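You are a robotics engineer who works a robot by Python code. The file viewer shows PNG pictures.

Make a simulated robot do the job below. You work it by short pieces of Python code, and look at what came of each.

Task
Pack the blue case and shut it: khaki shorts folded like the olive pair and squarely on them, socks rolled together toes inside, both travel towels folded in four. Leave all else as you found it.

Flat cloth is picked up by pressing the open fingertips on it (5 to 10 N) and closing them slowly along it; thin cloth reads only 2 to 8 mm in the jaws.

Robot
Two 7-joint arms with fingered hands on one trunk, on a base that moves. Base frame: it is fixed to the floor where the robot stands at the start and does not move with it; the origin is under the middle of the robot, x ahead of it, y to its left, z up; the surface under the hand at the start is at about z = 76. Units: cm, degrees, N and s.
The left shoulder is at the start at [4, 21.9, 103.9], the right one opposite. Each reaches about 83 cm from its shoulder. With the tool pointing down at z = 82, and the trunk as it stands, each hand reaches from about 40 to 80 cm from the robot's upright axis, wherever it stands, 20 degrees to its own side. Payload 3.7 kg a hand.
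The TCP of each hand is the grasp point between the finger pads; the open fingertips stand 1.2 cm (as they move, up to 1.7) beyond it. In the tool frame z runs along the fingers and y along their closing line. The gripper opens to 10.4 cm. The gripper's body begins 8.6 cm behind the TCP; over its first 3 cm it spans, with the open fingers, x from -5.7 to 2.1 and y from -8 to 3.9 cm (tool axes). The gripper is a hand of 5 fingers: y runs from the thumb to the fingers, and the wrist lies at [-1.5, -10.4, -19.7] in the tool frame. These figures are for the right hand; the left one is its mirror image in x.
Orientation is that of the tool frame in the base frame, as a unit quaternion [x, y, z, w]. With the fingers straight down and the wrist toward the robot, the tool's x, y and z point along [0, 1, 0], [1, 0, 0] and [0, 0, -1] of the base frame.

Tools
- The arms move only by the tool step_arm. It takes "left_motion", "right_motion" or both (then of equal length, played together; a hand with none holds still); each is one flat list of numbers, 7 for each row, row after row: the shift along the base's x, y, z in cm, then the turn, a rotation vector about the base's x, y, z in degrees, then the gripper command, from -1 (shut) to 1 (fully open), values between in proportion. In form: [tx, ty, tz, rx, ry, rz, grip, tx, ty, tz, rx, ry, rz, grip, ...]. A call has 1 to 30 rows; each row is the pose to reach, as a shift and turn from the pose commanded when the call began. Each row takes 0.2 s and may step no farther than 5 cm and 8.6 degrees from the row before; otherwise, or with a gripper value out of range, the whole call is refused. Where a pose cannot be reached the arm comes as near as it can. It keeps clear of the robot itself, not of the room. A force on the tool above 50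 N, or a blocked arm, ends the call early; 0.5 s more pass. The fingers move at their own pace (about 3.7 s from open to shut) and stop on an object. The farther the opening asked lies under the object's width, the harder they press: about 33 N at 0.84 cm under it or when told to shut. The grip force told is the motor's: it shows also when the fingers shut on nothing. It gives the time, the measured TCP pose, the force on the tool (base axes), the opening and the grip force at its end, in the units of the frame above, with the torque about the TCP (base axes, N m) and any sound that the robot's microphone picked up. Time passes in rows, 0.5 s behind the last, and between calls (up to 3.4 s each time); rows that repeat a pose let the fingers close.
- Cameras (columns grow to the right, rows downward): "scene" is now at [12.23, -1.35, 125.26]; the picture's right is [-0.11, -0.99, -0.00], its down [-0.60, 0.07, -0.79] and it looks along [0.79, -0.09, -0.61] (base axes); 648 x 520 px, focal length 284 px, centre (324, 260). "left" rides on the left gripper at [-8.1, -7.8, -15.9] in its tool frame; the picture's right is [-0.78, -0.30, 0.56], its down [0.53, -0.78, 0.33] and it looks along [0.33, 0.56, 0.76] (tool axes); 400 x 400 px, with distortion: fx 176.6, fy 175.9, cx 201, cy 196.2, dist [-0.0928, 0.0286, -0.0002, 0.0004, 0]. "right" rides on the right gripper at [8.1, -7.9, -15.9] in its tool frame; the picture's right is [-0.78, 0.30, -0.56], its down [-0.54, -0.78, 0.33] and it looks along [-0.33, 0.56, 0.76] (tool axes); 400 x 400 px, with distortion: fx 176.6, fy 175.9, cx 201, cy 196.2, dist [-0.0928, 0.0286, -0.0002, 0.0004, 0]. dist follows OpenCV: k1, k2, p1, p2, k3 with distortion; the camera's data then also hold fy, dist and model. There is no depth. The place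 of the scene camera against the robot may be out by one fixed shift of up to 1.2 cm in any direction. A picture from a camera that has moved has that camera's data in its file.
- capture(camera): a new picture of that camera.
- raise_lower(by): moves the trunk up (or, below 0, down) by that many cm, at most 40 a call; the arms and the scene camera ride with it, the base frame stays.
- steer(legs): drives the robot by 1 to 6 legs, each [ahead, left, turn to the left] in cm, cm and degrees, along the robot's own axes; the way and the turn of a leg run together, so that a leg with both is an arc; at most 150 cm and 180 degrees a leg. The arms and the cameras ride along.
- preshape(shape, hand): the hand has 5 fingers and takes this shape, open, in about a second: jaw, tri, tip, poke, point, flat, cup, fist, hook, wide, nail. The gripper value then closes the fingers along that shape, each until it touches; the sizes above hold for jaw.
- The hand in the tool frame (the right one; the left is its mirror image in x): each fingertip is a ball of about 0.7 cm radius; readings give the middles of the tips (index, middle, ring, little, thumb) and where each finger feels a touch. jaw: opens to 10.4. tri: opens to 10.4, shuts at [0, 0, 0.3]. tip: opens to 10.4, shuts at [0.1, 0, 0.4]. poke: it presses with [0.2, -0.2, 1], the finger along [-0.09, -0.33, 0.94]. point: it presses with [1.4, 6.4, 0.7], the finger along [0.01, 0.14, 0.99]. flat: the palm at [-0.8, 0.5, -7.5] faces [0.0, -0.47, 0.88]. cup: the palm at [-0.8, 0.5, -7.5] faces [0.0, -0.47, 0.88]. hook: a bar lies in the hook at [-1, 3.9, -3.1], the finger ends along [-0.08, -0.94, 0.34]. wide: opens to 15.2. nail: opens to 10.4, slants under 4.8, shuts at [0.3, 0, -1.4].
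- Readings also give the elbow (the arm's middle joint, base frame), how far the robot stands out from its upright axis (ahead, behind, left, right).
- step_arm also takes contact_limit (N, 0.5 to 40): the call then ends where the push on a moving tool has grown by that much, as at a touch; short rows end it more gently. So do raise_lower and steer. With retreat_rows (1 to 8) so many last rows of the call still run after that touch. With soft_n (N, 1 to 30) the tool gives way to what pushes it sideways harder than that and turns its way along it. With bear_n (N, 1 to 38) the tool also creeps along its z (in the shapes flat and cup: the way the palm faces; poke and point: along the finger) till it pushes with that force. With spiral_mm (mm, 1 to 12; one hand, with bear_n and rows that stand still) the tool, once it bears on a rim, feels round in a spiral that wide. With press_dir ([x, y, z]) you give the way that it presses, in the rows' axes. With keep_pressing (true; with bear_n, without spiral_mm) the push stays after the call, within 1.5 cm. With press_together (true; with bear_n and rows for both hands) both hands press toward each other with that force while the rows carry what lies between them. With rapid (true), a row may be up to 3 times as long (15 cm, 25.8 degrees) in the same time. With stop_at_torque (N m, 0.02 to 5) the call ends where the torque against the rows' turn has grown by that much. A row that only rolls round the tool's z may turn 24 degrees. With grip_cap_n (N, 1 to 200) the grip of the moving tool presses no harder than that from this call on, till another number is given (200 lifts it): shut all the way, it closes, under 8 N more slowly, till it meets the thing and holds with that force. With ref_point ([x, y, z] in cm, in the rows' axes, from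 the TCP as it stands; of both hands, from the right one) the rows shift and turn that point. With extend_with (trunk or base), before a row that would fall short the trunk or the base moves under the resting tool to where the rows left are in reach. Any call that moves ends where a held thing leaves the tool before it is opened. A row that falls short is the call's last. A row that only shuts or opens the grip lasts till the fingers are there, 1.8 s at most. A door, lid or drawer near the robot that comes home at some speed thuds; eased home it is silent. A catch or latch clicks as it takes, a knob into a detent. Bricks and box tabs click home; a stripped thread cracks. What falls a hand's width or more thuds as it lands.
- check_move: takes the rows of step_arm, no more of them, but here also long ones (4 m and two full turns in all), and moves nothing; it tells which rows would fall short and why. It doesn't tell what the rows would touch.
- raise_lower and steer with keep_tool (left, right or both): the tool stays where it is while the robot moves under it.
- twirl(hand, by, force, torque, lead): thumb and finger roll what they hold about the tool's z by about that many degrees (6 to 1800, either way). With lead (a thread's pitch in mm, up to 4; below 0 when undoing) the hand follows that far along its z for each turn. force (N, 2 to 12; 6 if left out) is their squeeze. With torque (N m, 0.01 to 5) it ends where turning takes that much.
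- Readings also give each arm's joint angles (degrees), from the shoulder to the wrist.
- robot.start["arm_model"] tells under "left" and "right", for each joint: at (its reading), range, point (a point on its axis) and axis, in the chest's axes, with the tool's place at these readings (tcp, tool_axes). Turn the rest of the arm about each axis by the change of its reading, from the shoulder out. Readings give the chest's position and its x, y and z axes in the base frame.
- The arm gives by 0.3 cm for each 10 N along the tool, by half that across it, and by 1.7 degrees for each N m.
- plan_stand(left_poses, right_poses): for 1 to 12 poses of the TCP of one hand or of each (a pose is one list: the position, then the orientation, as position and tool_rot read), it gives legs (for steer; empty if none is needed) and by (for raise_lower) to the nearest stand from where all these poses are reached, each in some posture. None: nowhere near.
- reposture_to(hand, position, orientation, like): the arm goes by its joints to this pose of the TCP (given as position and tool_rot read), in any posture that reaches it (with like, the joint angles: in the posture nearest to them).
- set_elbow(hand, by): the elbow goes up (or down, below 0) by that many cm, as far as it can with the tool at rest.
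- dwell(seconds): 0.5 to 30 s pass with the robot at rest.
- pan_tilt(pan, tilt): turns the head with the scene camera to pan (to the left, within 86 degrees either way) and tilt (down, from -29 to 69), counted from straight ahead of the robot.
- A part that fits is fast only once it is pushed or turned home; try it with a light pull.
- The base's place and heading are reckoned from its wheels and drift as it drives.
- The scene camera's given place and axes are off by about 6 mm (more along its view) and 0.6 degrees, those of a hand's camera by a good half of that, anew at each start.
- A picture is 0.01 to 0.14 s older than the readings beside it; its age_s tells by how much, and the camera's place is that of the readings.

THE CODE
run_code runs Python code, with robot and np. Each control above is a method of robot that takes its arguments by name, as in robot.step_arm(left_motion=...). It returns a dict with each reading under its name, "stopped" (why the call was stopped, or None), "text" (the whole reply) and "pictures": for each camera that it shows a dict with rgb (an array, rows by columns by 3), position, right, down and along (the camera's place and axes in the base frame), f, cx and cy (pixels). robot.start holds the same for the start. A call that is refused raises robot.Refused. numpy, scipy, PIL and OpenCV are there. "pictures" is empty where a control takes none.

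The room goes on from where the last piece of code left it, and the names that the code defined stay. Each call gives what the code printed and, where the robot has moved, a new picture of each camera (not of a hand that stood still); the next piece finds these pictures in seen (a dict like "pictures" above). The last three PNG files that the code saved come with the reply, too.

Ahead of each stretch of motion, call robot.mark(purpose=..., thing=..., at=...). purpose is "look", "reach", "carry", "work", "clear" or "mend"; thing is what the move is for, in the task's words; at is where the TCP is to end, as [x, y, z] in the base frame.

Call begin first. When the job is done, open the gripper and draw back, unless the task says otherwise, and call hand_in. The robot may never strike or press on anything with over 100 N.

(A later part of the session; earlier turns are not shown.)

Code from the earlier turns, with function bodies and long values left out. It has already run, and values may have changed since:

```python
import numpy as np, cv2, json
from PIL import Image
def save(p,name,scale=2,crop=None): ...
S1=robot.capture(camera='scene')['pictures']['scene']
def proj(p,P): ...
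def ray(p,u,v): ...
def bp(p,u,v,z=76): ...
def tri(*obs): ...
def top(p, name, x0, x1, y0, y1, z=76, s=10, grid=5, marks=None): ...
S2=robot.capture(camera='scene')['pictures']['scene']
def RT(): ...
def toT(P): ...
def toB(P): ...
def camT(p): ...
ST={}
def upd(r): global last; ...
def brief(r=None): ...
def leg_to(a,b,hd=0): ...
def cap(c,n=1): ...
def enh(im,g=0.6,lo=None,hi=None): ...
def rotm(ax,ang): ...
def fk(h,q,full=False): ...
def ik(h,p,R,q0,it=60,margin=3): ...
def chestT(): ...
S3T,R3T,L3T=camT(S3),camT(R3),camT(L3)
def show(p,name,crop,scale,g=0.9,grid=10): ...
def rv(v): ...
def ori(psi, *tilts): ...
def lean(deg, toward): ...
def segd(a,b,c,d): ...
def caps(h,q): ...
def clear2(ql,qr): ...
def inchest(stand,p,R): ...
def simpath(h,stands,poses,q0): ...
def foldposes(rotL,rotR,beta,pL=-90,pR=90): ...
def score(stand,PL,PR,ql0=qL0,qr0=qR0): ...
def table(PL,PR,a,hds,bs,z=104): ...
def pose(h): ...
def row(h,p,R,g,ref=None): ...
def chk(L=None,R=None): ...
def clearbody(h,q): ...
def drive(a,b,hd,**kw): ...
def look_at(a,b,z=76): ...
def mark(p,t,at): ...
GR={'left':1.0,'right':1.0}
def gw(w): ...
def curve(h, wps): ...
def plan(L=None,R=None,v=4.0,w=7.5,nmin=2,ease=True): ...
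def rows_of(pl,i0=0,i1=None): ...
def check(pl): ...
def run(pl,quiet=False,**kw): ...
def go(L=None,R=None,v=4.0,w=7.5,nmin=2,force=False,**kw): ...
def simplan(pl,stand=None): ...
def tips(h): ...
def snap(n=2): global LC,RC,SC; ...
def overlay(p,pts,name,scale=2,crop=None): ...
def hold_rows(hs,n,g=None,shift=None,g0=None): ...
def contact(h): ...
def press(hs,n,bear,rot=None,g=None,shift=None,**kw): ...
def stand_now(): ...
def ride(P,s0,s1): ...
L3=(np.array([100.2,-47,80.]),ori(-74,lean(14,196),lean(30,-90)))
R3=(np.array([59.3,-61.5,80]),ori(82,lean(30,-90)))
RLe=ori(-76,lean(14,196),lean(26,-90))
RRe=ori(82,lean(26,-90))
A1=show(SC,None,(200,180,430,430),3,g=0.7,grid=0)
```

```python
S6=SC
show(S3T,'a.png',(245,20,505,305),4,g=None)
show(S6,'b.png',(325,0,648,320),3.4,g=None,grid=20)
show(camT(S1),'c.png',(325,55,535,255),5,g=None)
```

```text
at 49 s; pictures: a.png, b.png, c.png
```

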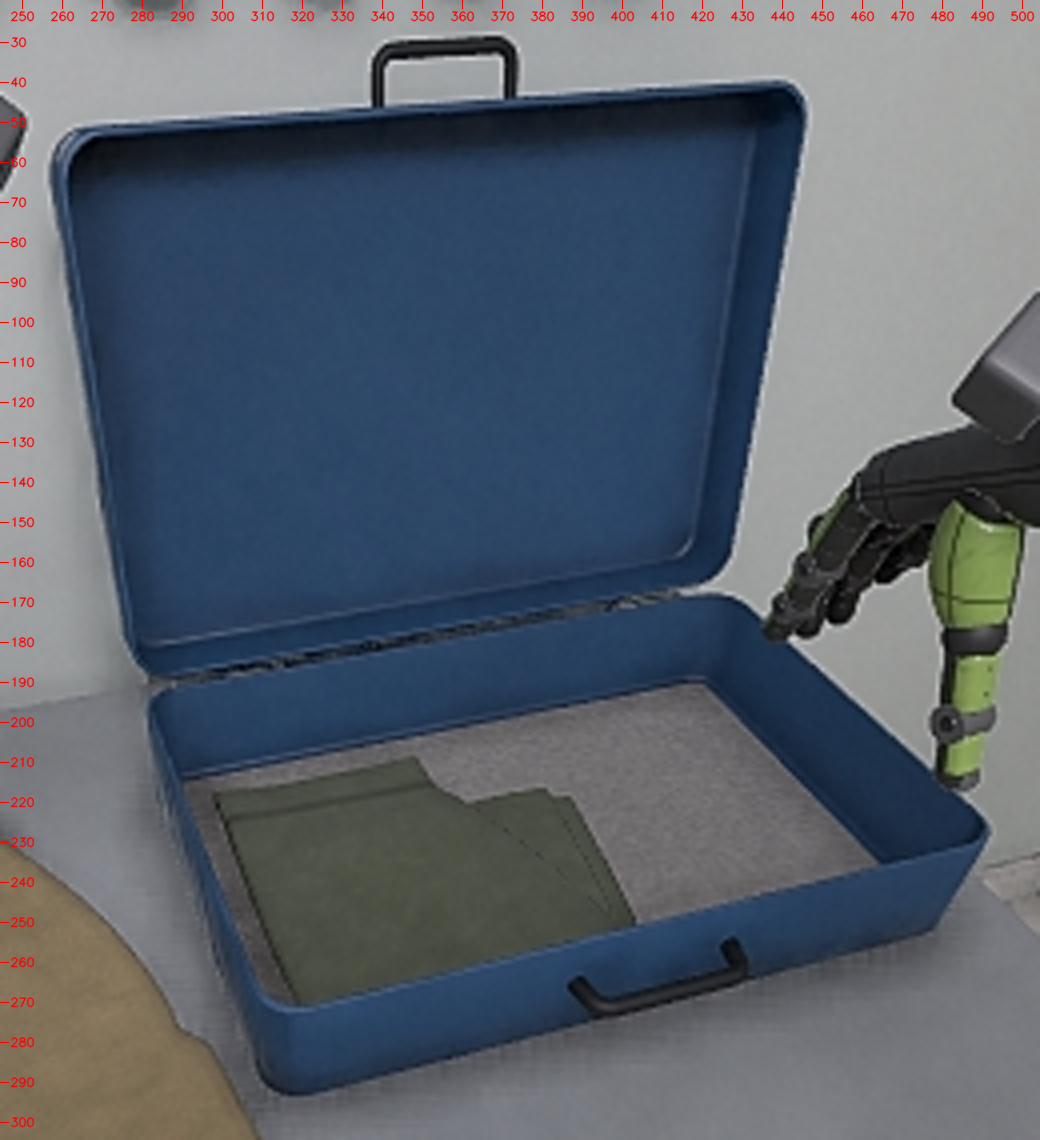

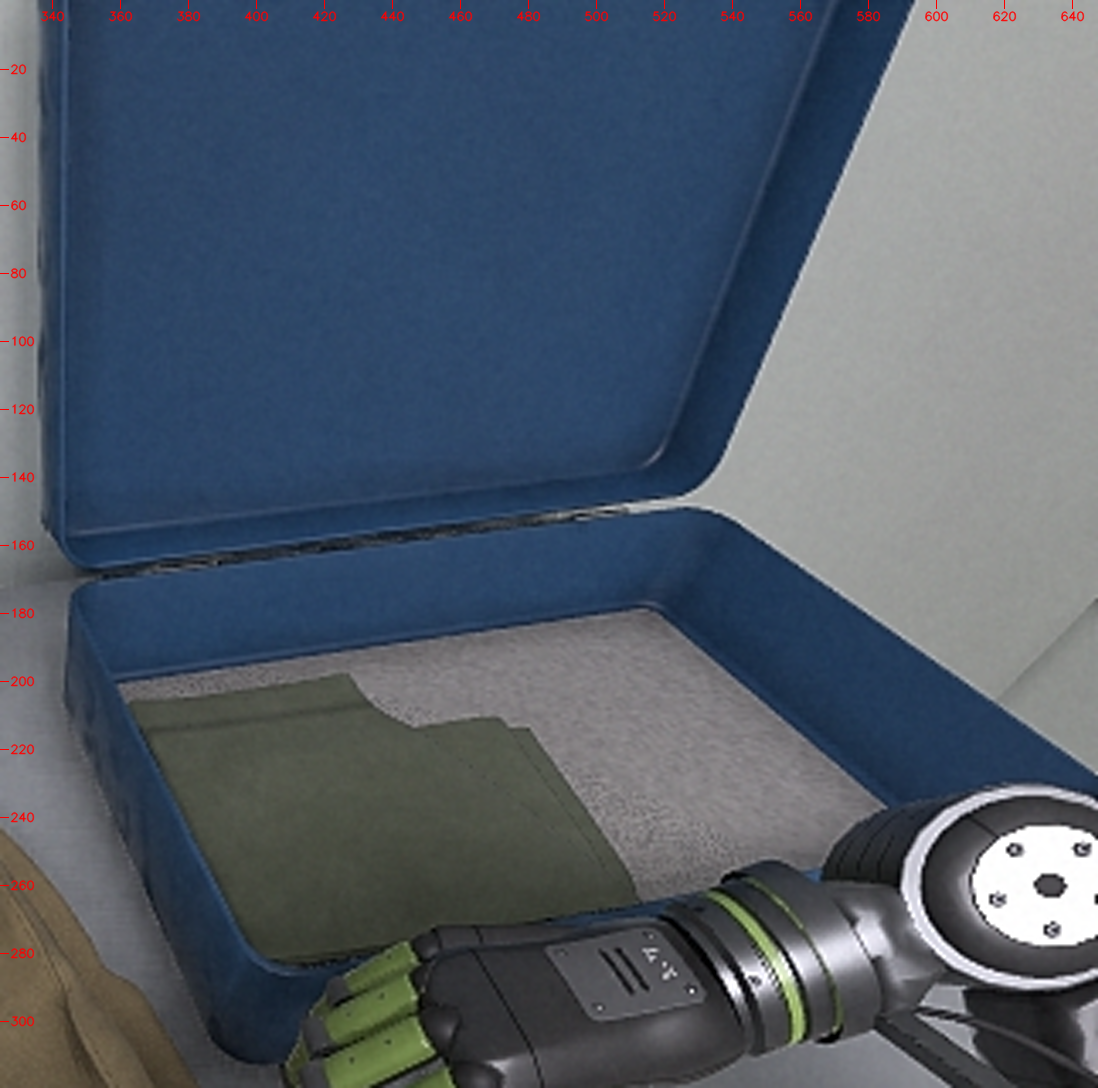

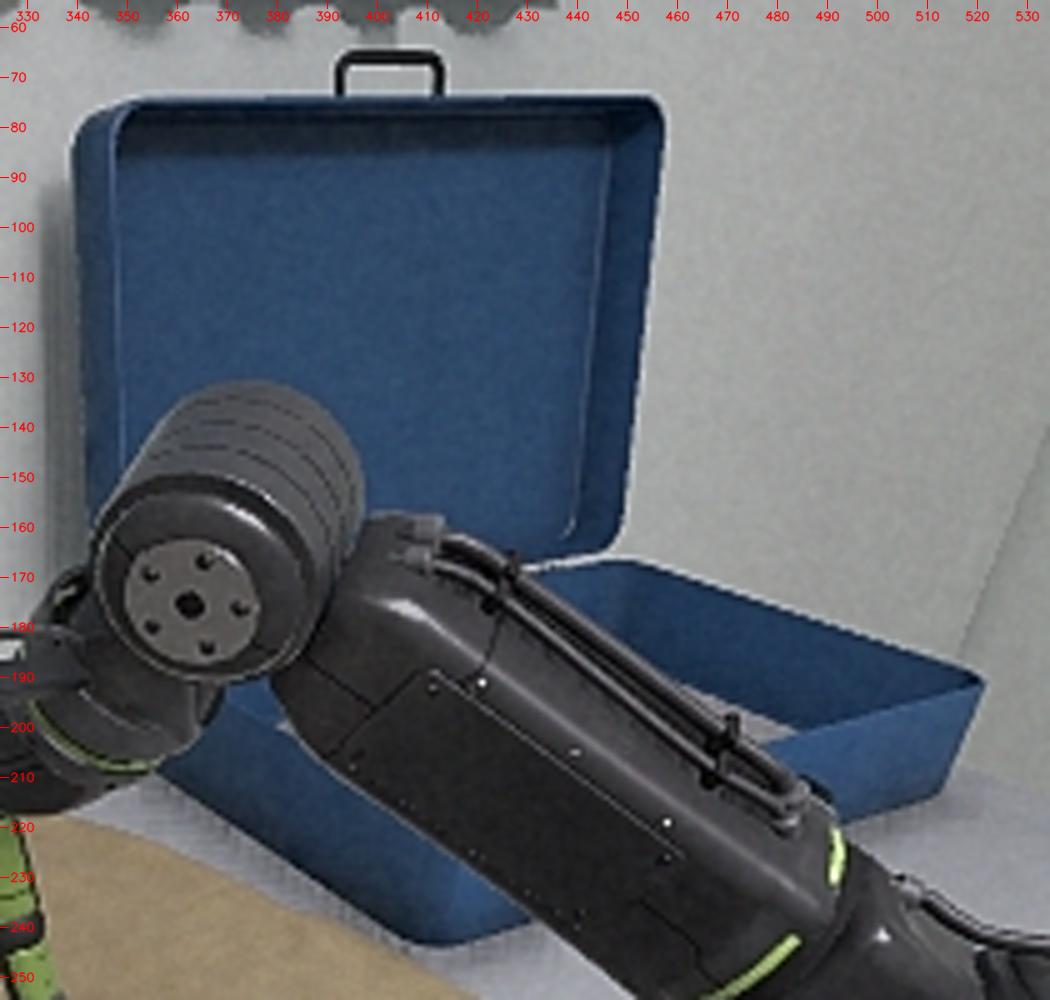

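```python
S1T=camT(S1);S2T=camT(S2)
obs={'rimNL':[(S3T,312.5,270),(S6,398.5,281.5),(R3T,65,153)],'rimFL':[(S3T,282.8,194.5),(S6,346.5,173.5)],'rimFR':[(S3T,428,169),(S6,536,150.5),(S1T,451,167)],
'rimNR':[(S3T,491,228),(S1T,521,191.5)],'floorFR':[(S3T,421,190),(S6,516.5,179)],
'oliveFR':[(S3T,348.8,208.7),(S6,426.5,198),(R3T,178.5,146)],'oliveLeg1':[(S3T,380.5,216.5),(S6,470.5,210.5),(R3T,191,173.5)],'oliveLeg2':[(S3T,387.5,218.8),(S6,480,214),(R3T,193,178.5)],
'lidHL':[(S3T,339.8,32.5),(S1T,393,66.3),(S2T,105,64.3),(R3T,294.5,5)],'lidHR':[(S3T,371.3,30.7),(S1T,412,66),(S2T,130.5,65.3),(R3T,312.5,37.5)],
'lidTL':[(S3T,263.5,54),(S1T,350,76.5)],'lidTR':[(S3T,444,42),(S1T,456,75.5),(S2T,186,73.5),(R3T,345,110)]}
for k,o in obs.items():
    X,e=tri(*o);print(k,X.round(1),e)
```

```text
rimNL [ 69.8 -67.2  84.4] [[1.8, 0.9], [-0.2, 1.6], [0.2, -3.0]]
rimFL [ 99.6 -66.1  88.1] [[-0.0, -0.1], [0.0, 0.2]]
rimFR [ 103.6 -122.1   84.3] [[0.8, 0.2], [-4.4, 0.6], [1.6, -0.8]]
rimNR [  69.9 -122.8   83.4] [[0.1, 0.1], [-0.1, -0.1]]
floorFR [ 100.6 -119.    77.7] [[0.0, 0.2], [0.0, -0.3]]
oliveFR [ 99.  -89.2  77.4] [[1.1, -0.0], [-0.9, -0.1], [-0.4, -0.4]]
oliveLeg1 [ 91.7 -98.3  77.2] [[1.4, -0.0], [-1.0, -0.2], [-0.5, -0.4]]
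oliveLeg2 [ 89.8 -99.8  77.4] [[0.9, -0.3], [-1.0, -0.6], [-0.7, 0.3]]
lidHL [116.6 -90.  124.1] [[0.3, 0.7], [0.4, -1.2], [-0.2, 1.3], [0.4, -0.6]]
lidHR [115.9 -98.9 123.9] [[-0.3, 1.5], [0.4, -0.6], [-0.5, 0.5], [1.5, -0.8]]
lidTL [112.8 -67.9 121.3] [[0.8, 1.7], [-0.4, -1.2]]
lidTR [ 113.1 -121.8  120.8] [[0.0, 0.3], [0.7, -1.5], [-0.5, 0.6], [-0.7, 0.7]]
at 49 s; pictures: none, as the robot has not moved
```

```python
mark('reach','khaki shorts',[78,-36.5,85])
drive(27,-48.5,0)
RLd=ori(0);RRd=ori(9,lean(6,99))
go(L=[([86,-36.5,89],ori(-35,lean(5,-90)),gw(5)),([78.5,-36.3,85.5],RLd,gw(5))],R=[([66,-60,89],ori(45,lean(5,-90)),gw(5)),([78,-60.5,85.5],RRd,gw(5))])
snap(3)
a=top(LC,None,63,93,-52,-22,z=78,s=20,marks=tips('left'));b=top(RC,None,63,93,-72,-42,z=76.3,s=20,marks=tips('right'))
Image.fromarray(np.hstack([a,b])).save('a.png')
top(SC,'b.png',50,112,-75,-20,z=76.5,s=14,marks=np.vstack([tips('left'),tips('right')]))
```

```text
t=51.1 stop=None base(T)=[ 27.  -48.3] hd=-0.2 chest z=106.9
 left T=[ 92.32 -38.88  86.97] w=3.0 gf=0.0 F=[-0.1  0.4  0.1] q=[81.9, 6.4, -64.4, 47.3, 56.6, -83.7, -34.2]
 right T=[ 55.34 -63.66  87.  ] w=3.19 gf=0.1 F=[-0.2 -0.1 -0.2] q=[14.7, 57.9, -13.1, 125.5, 119.0, -75.5, -53.6]
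t=54.4 stop=None base(T)=[ 27.  -48.3] hd=-0.2 chest z=106.9
 left T=[ 78.52 -36.22  85.5 ] w=4.86 gf=0.2 F=[ 0.2  0.2 -0.4] q=[57.6, 31.8, -52.3, 111.5, 35.5, -97.2, 55.7]
 right T=[ 78.   -60.36  85.52] w=4.94 gf=0.2 F=[-0.1 -0.   0. ] q=[57.0, 30.1, -51.7, 111.9, 34.6, -97.9, 44.9]
at 54 s; pictures: scene, right, left, a.png, b.png
```

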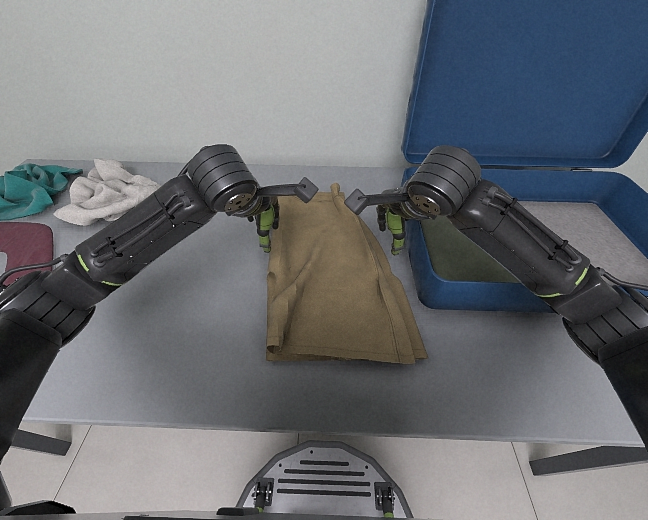

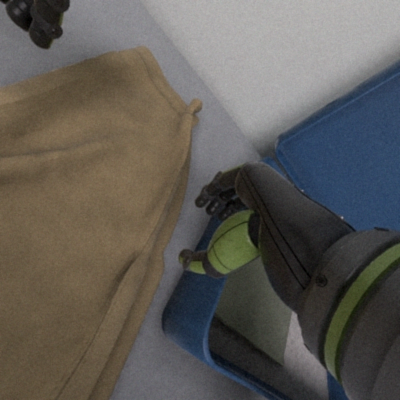

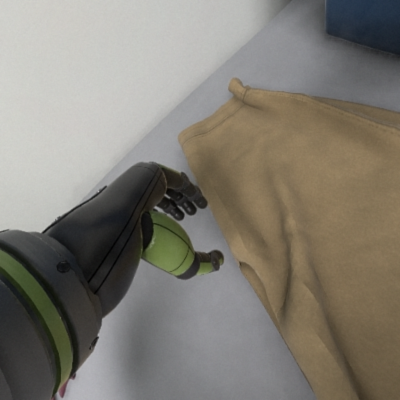

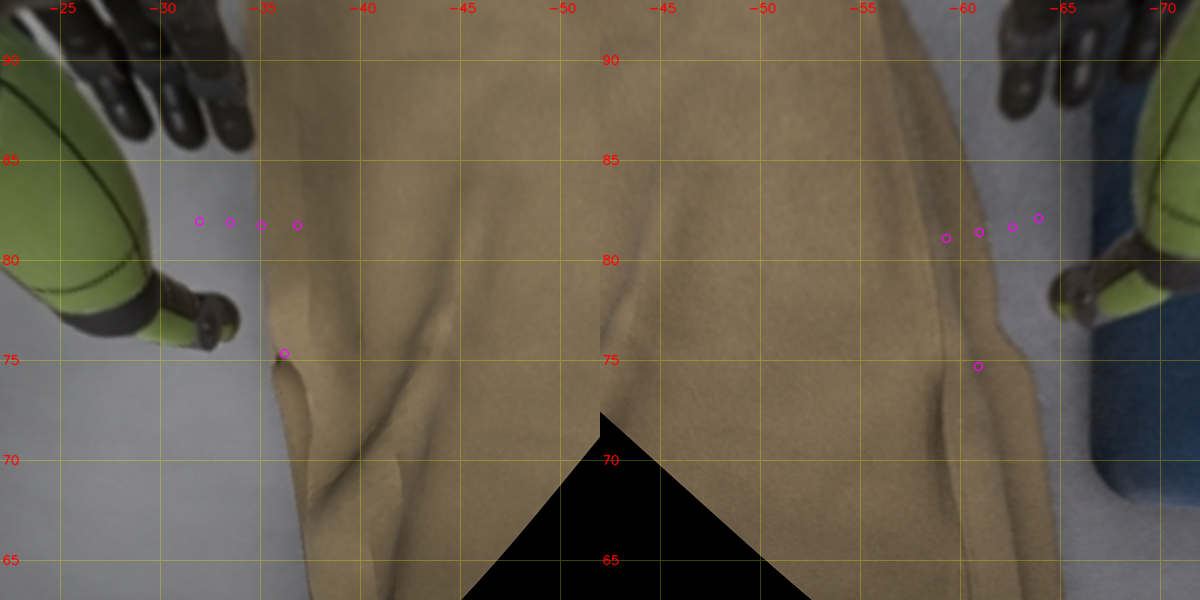

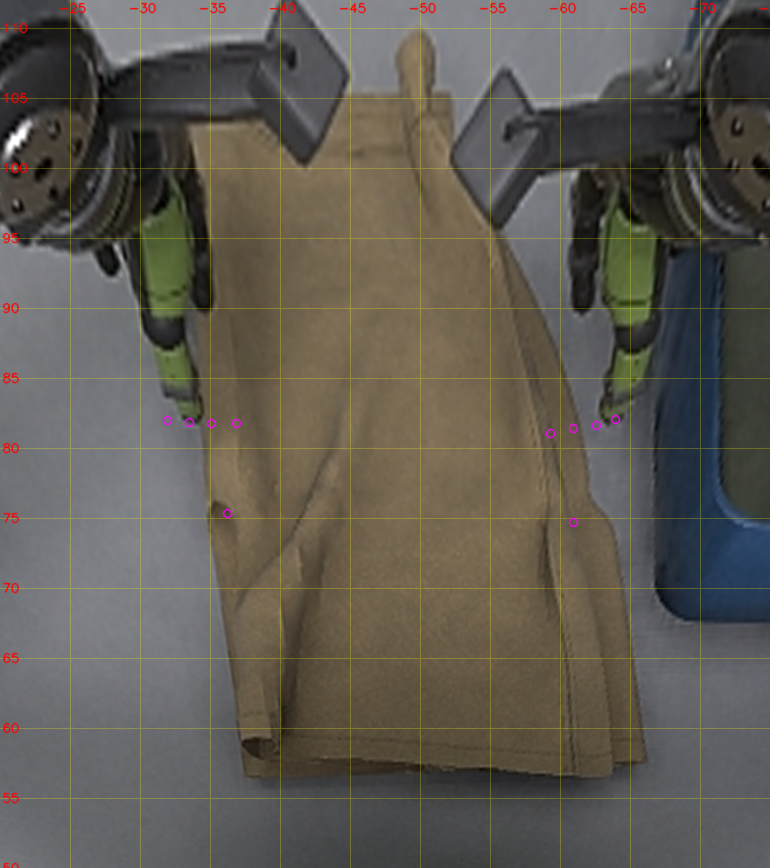

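```python
RLd=ori(6,lean(2,96));RRd=ori(14,lean(9,104))
mark('reach','khaki shorts',[78,-61.3,80.5])
go(L=[([77.4,-37.1,81.5],RLd,None)],R=[([78,-61.3,80.5],RRd,None)],v=2)
snap(5)
a=enh(top(LC,None,68,88,-48,-28,z=78,s=30,marks=tips('left')),.9);b=enh(top(RC,None,68,88,-70,-50,z=76.3,s=30,marks=tips('right')),.9)
Image.fromarray(np.hstack([a,b])).save('a.png')
show(RC,'b.png',(110,150,270,330),5,g=.8,grid=0)
print(tips('right').round(1),tips('left').round(1))
```

```text
t=55.9 stop=None base(T)=[ 27.  -48.3] hd=-0.2 chest z=106.9
 left T=[ 77.38 -37.07  81.48] w=4.86 gf=0.0 F=[-0.1 -0.   0. ] q=[52.0, 30.7, -54.3, 112.6, 28.9, -96.7, 63.5]
 right T=[ 78.01 -61.35  80.45] w=4.94 gf=0.1 F=[-0.   0.1  0.1] q=[51.9, 32.9, -54.9, 111.0, 30.9, -90.0, 40.3]
[[ 81.  -60.1  80. ]
 [ 81.4 -61.7  80.3]
 [ 81.8 -63.3  80.9]
 [ 82.3 -64.5  82.3]
 [ 74.8 -62.2  80.2]] [[ 80.7 -37.4  81.1]
 [ 80.5 -35.6  81.1]
 [ 80.4 -34.1  81.4]
 [ 80.3 -32.5  82.6]
 [ 74.2 -37.4  81.1]]
at 56 s; pictures: scene, right, left, a.png, b.png
```

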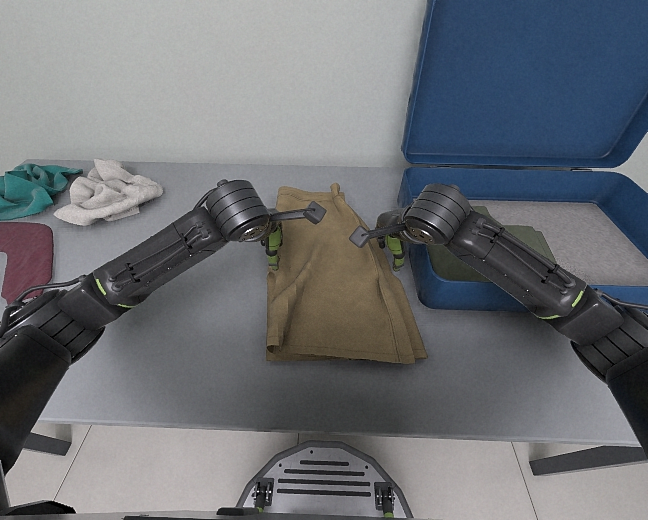

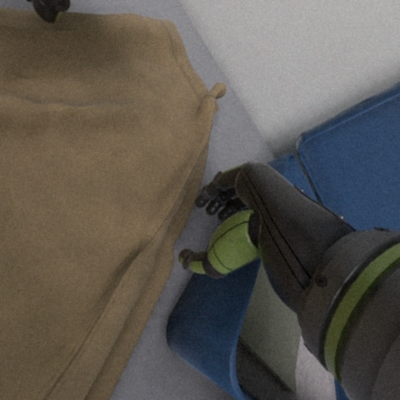

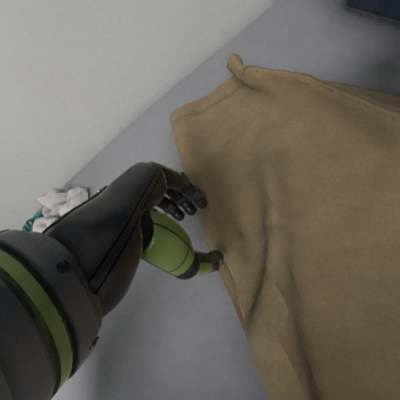

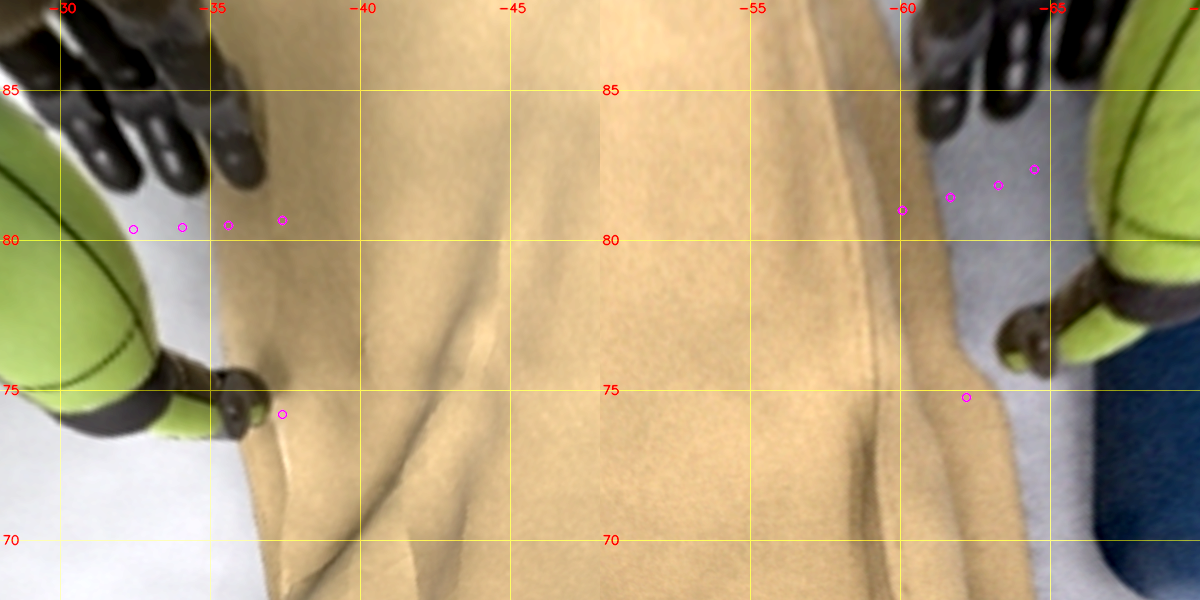

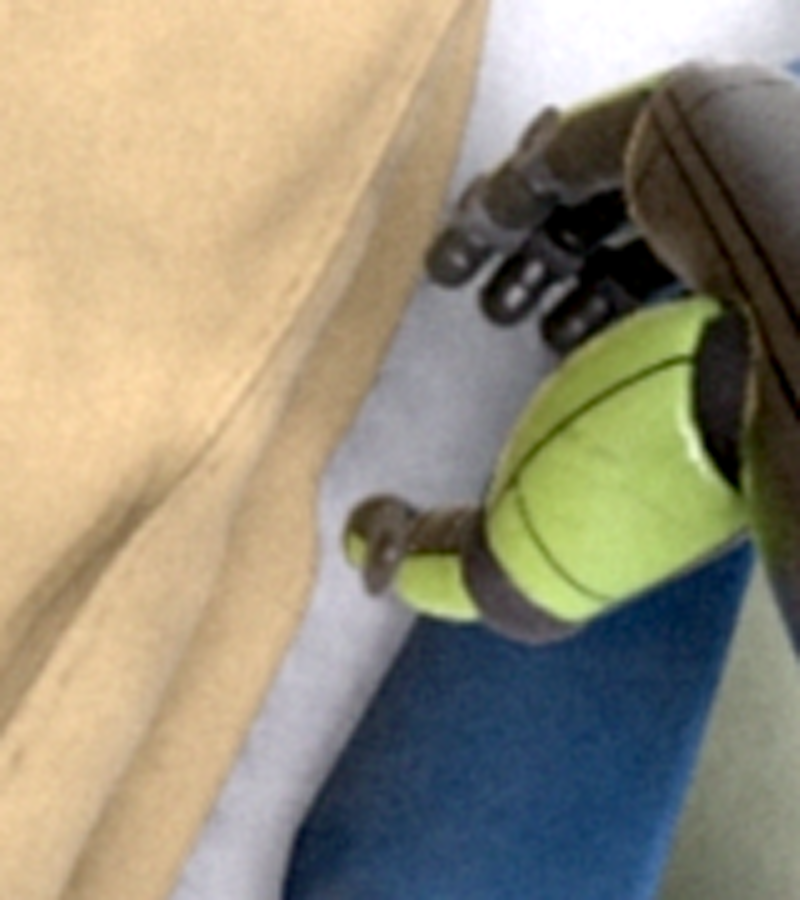

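```python
def cop(h):
    p,Rm=pose(h);F=toT(ST[h+'_force'])-F0.get(h,np.zeros(3));M=toT(ST[h+'_torque'])*100-M0.get(h,np.zeros(3))
    Ft=Rm.T@F;Mt=Rm.T@M
    # load centre along the closing line (+ = fingers), contact 1.1 cm beyond the TCP
    return (Mt[0]+1.1*Ft[1])/min(Ft[2],-.5), -Ft[2]
F0={};M0={}
def zero(hs):
    for h in hs:F0[h]=toT(ST[h+'_force']);M0[h]=toT(ST[h+'_torque'])*100
def level_rot(h,k=0.35):
    c,f=cop(h);p,Rm=pose(h)
    psi=np.degrees(np.arctan2(Rm[1,1],Rm[0,1]))
    return lean(-k*float(np.clip(c,-3.3,3.3)),psi)
zero(['left','right'])
mark('reach','khaki shorts',[78,-61,77])
go(L=[([77.3,-37.4,78.4],ori(7,lean(2,97)),None)],R=[([78,-61.05,77.8],ori(12,lean(9,102)),None)],v=1.5,quiet=True)
r=press(['left','right'],6,7)
print(cop('left'),cop('right'));print(tips('left').round(2),tips('right').round(2))
```

```text
t=58.6 stop=None base(T)=[ 27.  -48.3] hd=-0.2 chest z=107.0
 left T=[ 77.28 -37.56  78.  ] w=4.9 gf=0.0 F=[-0.2 -1.7  5.7] q=[48.3, 30.1, -56.5, 110.7, 24.1, -93.1, 65.4]
 right T=[ 78.09 -61.2   77.01] w=4.94 gf=0.0 F=[-0.4  0.5  7.7] q=[48.1, 32.4, -56.7, 108.8, 26.0, -86.0, 42.1]
left F=[-0.2 -1.7  5.7] centre(a,b)=(2.0,1.2) []
right F=[-0.4  0.5  7.7] centre(a,b)=(0.1,0.0) []
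(np.float64(2.006206502069715), np.float64(5.634889320978155)) (np.float64(0.07662084804972846), np.float64(7.58424379092611))
[[ 80.56 -37.83  77.61]
 [ 80.26 -36.03  77.54]
 [ 80.26 -34.49  77.91]
 [ 80.13 -32.88  79.1 ]
 [ 74.09 -37.98  77.62]] [[ 81.09 -60.01  76.62]
 [ 81.5  -61.62  76.87]
 [ 81.83 -63.23  77.53]
 [ 82.32 -64.45  78.87]
 [ 74.82 -61.97  76.76]]
at 59 s; pictures: scene, right, left
```

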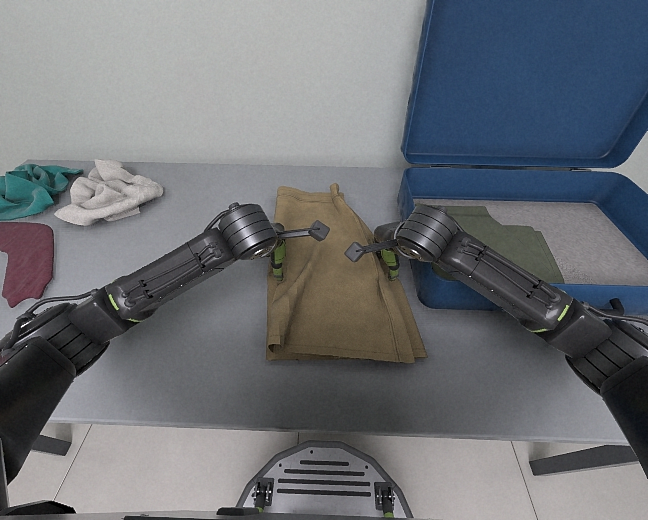

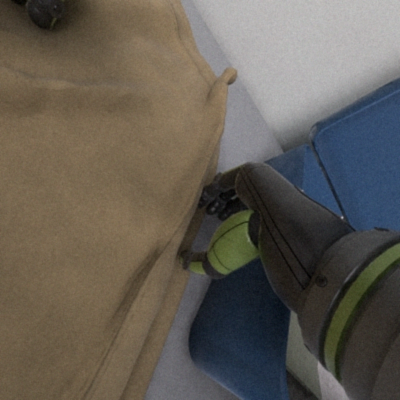

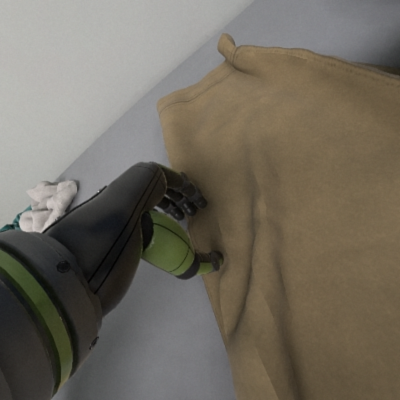

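```python
mark('work','khaki shorts',[78,-61,77])
r=press(['left','right'],16,7,rot={'left':level_rot('left',.45)},g=-1)
print(ST['left_fingertips'],ST['right_fingertips'])
snap(4)
Image.fromarray(np.hstack([show(LC,None,(130,140,330,340),3.2,grid=0),show(RC,None,(90,140,290,340),3.2,grid=0)])).save('a.png')
show(SC,'b.png',(240,170,450,380),4.5,g=.8,grid=0)
```

```text
t=64.1 stop=None base(T)=[ 27.  -48.3] hd=-0.2 chest z=106.9
 left T=[ 77.38 -37.56  77.86] w=0.46 gf=33.3 F=[ 0.3 -1.7  8.1] q=[47.8, 30.4, -56.5, 111.0, 23.2, -92.2, 65.6]
 right T=[ 78.15 -61.25  77.04] w=0.23 gf=33.0 F=[0.9 0.2 8.4] q=[48.0, 32.4, -56.7, 108.9, 25.7, -85.9, 42.2]
left F=[ 0.3 -1.7  8.1] centre(a,b)=(0.8,-0.0) []
right F=[0.9 0.2 8.4] centre(a,b)=(0.8,0.2) []
[[-0.68, 1.1, 0.4], [1.21, 0.99, 0.3], [2.71, 0.73, 0.07], [4.18, 0.88, -1.18], [0.15, -0.4, 0.15]] [[0.7, 1.08, 0.41], [-1.22, 0.35, 0.08], [-2.79, 0.39, 0.11], [-4.34, 0.72, -1.2], [0.0, 0.64, -0.28]]
at 65 s; pictures: scene, right, left, a.png, b.png
```

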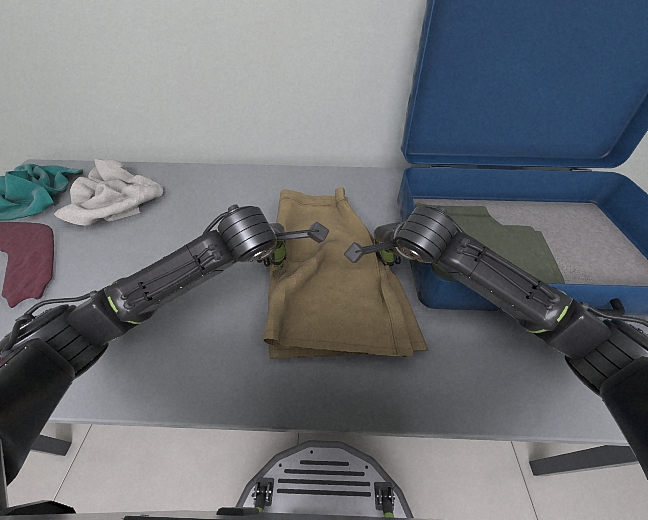

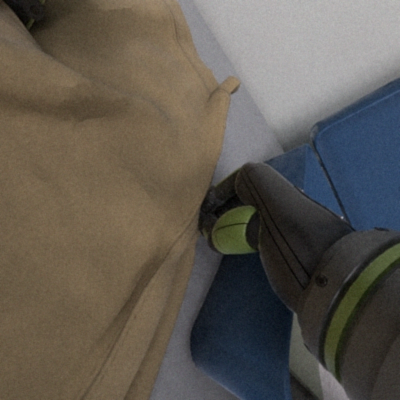

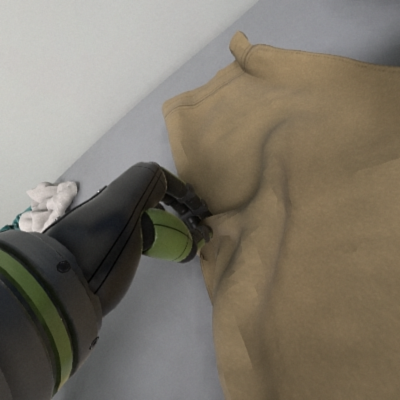

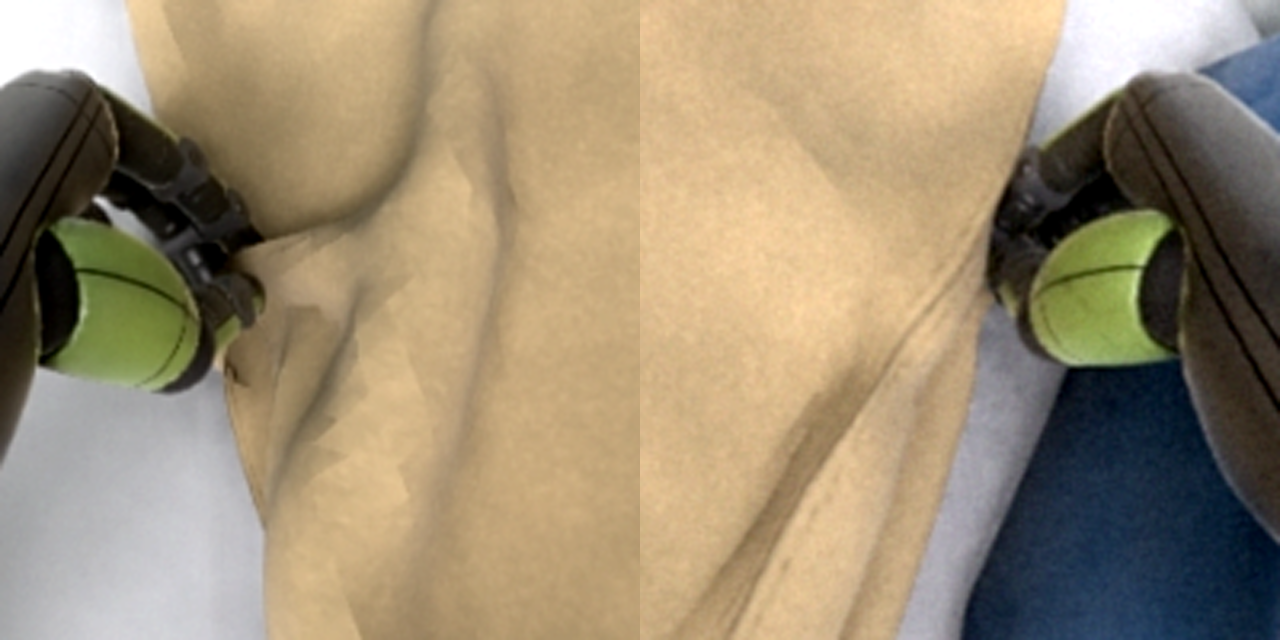

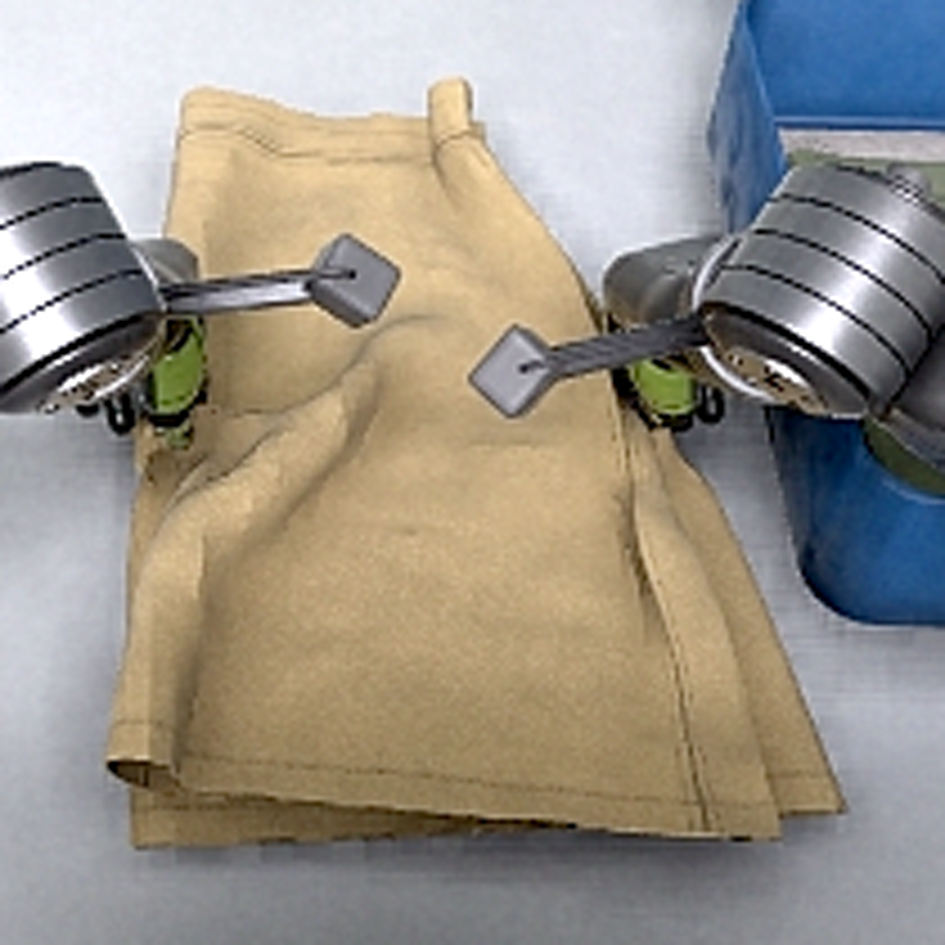

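```python
mark('carry','khaki shorts',[78,-60.5,84])
go(L=[([77.4,-35.3,84],ori(3),-1)],R=[([78,-60.8,84],ori(6,lean(6,96)),-1)],v=1.2)
print(ST['left_fingertips'],ST['right_fingertips'])
snap(3)
Image.fromarray(np.hstack([show(LC,None,(130,100,400,400),2.3,grid=0),show(RC,None,(0,100,270,400),2.3,grid=0)])).save('a.png')
show(SC,'b.png',(240,170,450,380),4.5,g=.8,grid=0)
```

```text
t=65.9 stop=stopped in row 1 (right hand): the held thing left the tool; the commanded pose is now the measured one base(T)=[ 27.  -48.3] hd=-0.2 chest z=106.9
 left T=[ 77.37 -37.47  78.06] w=0.3 gf=32.9 F=[ 0.3 -0.6  2.1] q=[48.1, 30.4, -56.3, 111.2, 23.8, -92.9, 65.1]
 right T=[ 78.11 -61.25  76.95] w=0.0 gf=33.1 F=[0.7 0.6 0.6] q=[48.0, 32.3, -56.6, 109.1, 25.7, -86.5, 42.6]
  ! left off by 6.3 cm 4.4 deg
  ! right off by 7.1 cm 6.6 deg
[[-0.68, 1.1, 0.4], [1.03, 0.9, 0.32], [2.67, 0.47, -0.01], [4.34, 0.57, -1.19], [0.0, -0.33, 0.05]] [[0.69, 0.3, 0.17], [-1.15, 0.36, 0.11], [-2.9, 0.21, 0.11], [-4.27, 0.33, -1.19], [-0.15, 1.1, -0.55]]
at 66 s; pictures: scene, a.png, b.png
```

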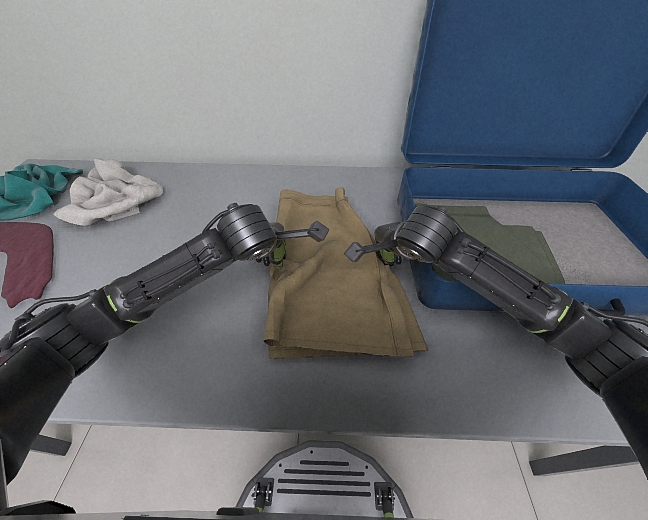

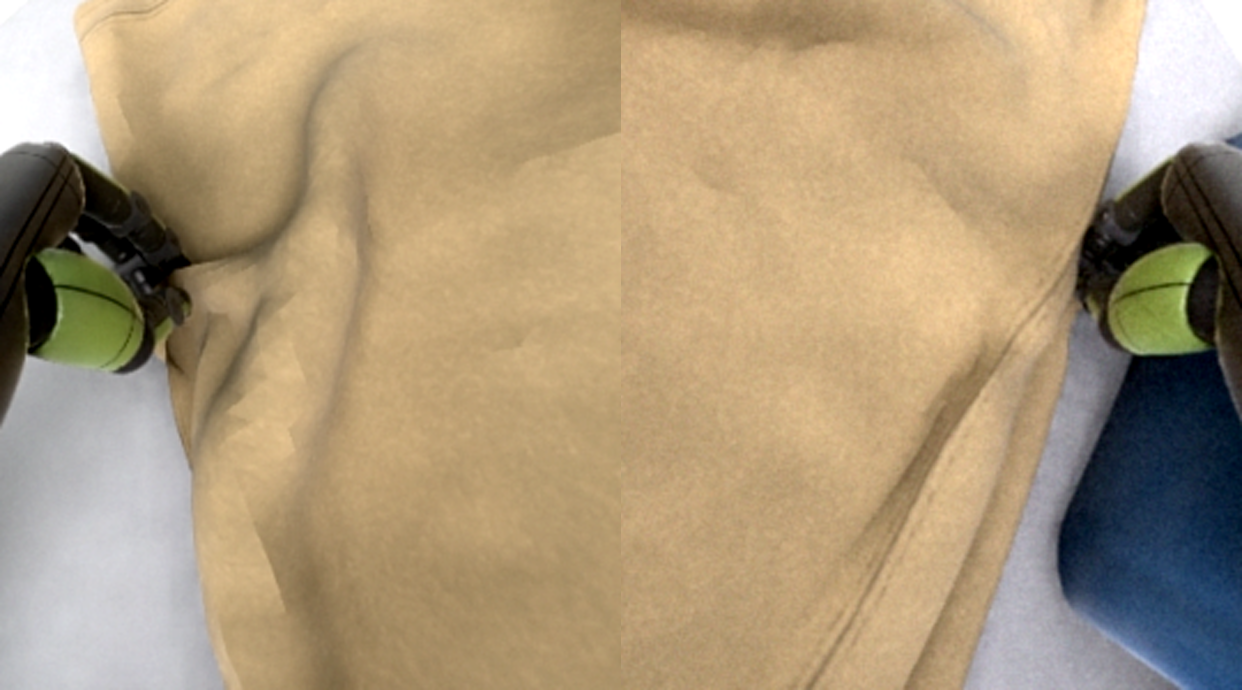

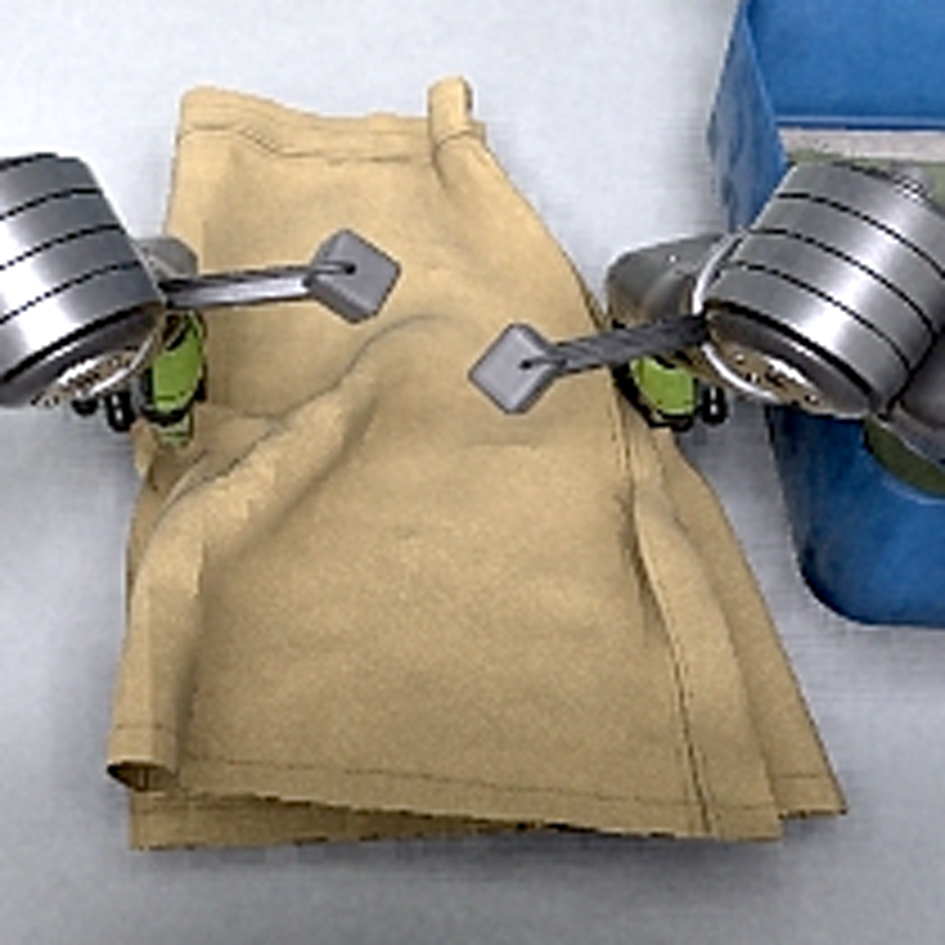

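```python
mark('mend','khaki shorts',[78,-61.5,81])
GR['left']=GR['right']=-1
go(R=[([78.1,-61.5,80],None,-1,1),([78.1,-61.5,81.5],None,gw(4.5),2.5)],v=1.5,nmin=10)
print(ST['right_fingertips'])
snap(4)
show(RC,'a.png',(90,140,290,340),5,g=.7,grid=0)
show(SC,'b.png',(330,200,450,330),8,g=.7,grid=0)
show(LC,'c.png',(250,0,400,150),6,g=.7,grid=0)
```

```text
t=68.6 stop=None base(T)=[ 27.  -48.3] hd=-0.2 chest z=106.9
 left T=[ 77.35 -37.46  78.07] w=0.3 gf=32.7 F=[ 0.5 -0.5  2.5] q=[48.1, 30.4, -56.3, 111.2, 23.8, -92.9, 65.1]
 right T=[ 78.07 -61.47  81.52] w=4.41 gf=0.1 F=[ 0.3  0.2 -0.1] q=[52.2, 32.1, -53.6, 111.6, 30.2, -92.4, 41.4]
[[0.57, 3.01, 0.33], [-1.02, 2.93, 0.45], [-2.76, 2.92, 0.13], [-4.35, 3.19, -1.25], [0.06, -3.12, 0.32]]
at 69 s; pictures: scene, right, a.png, b.png, c.png
```

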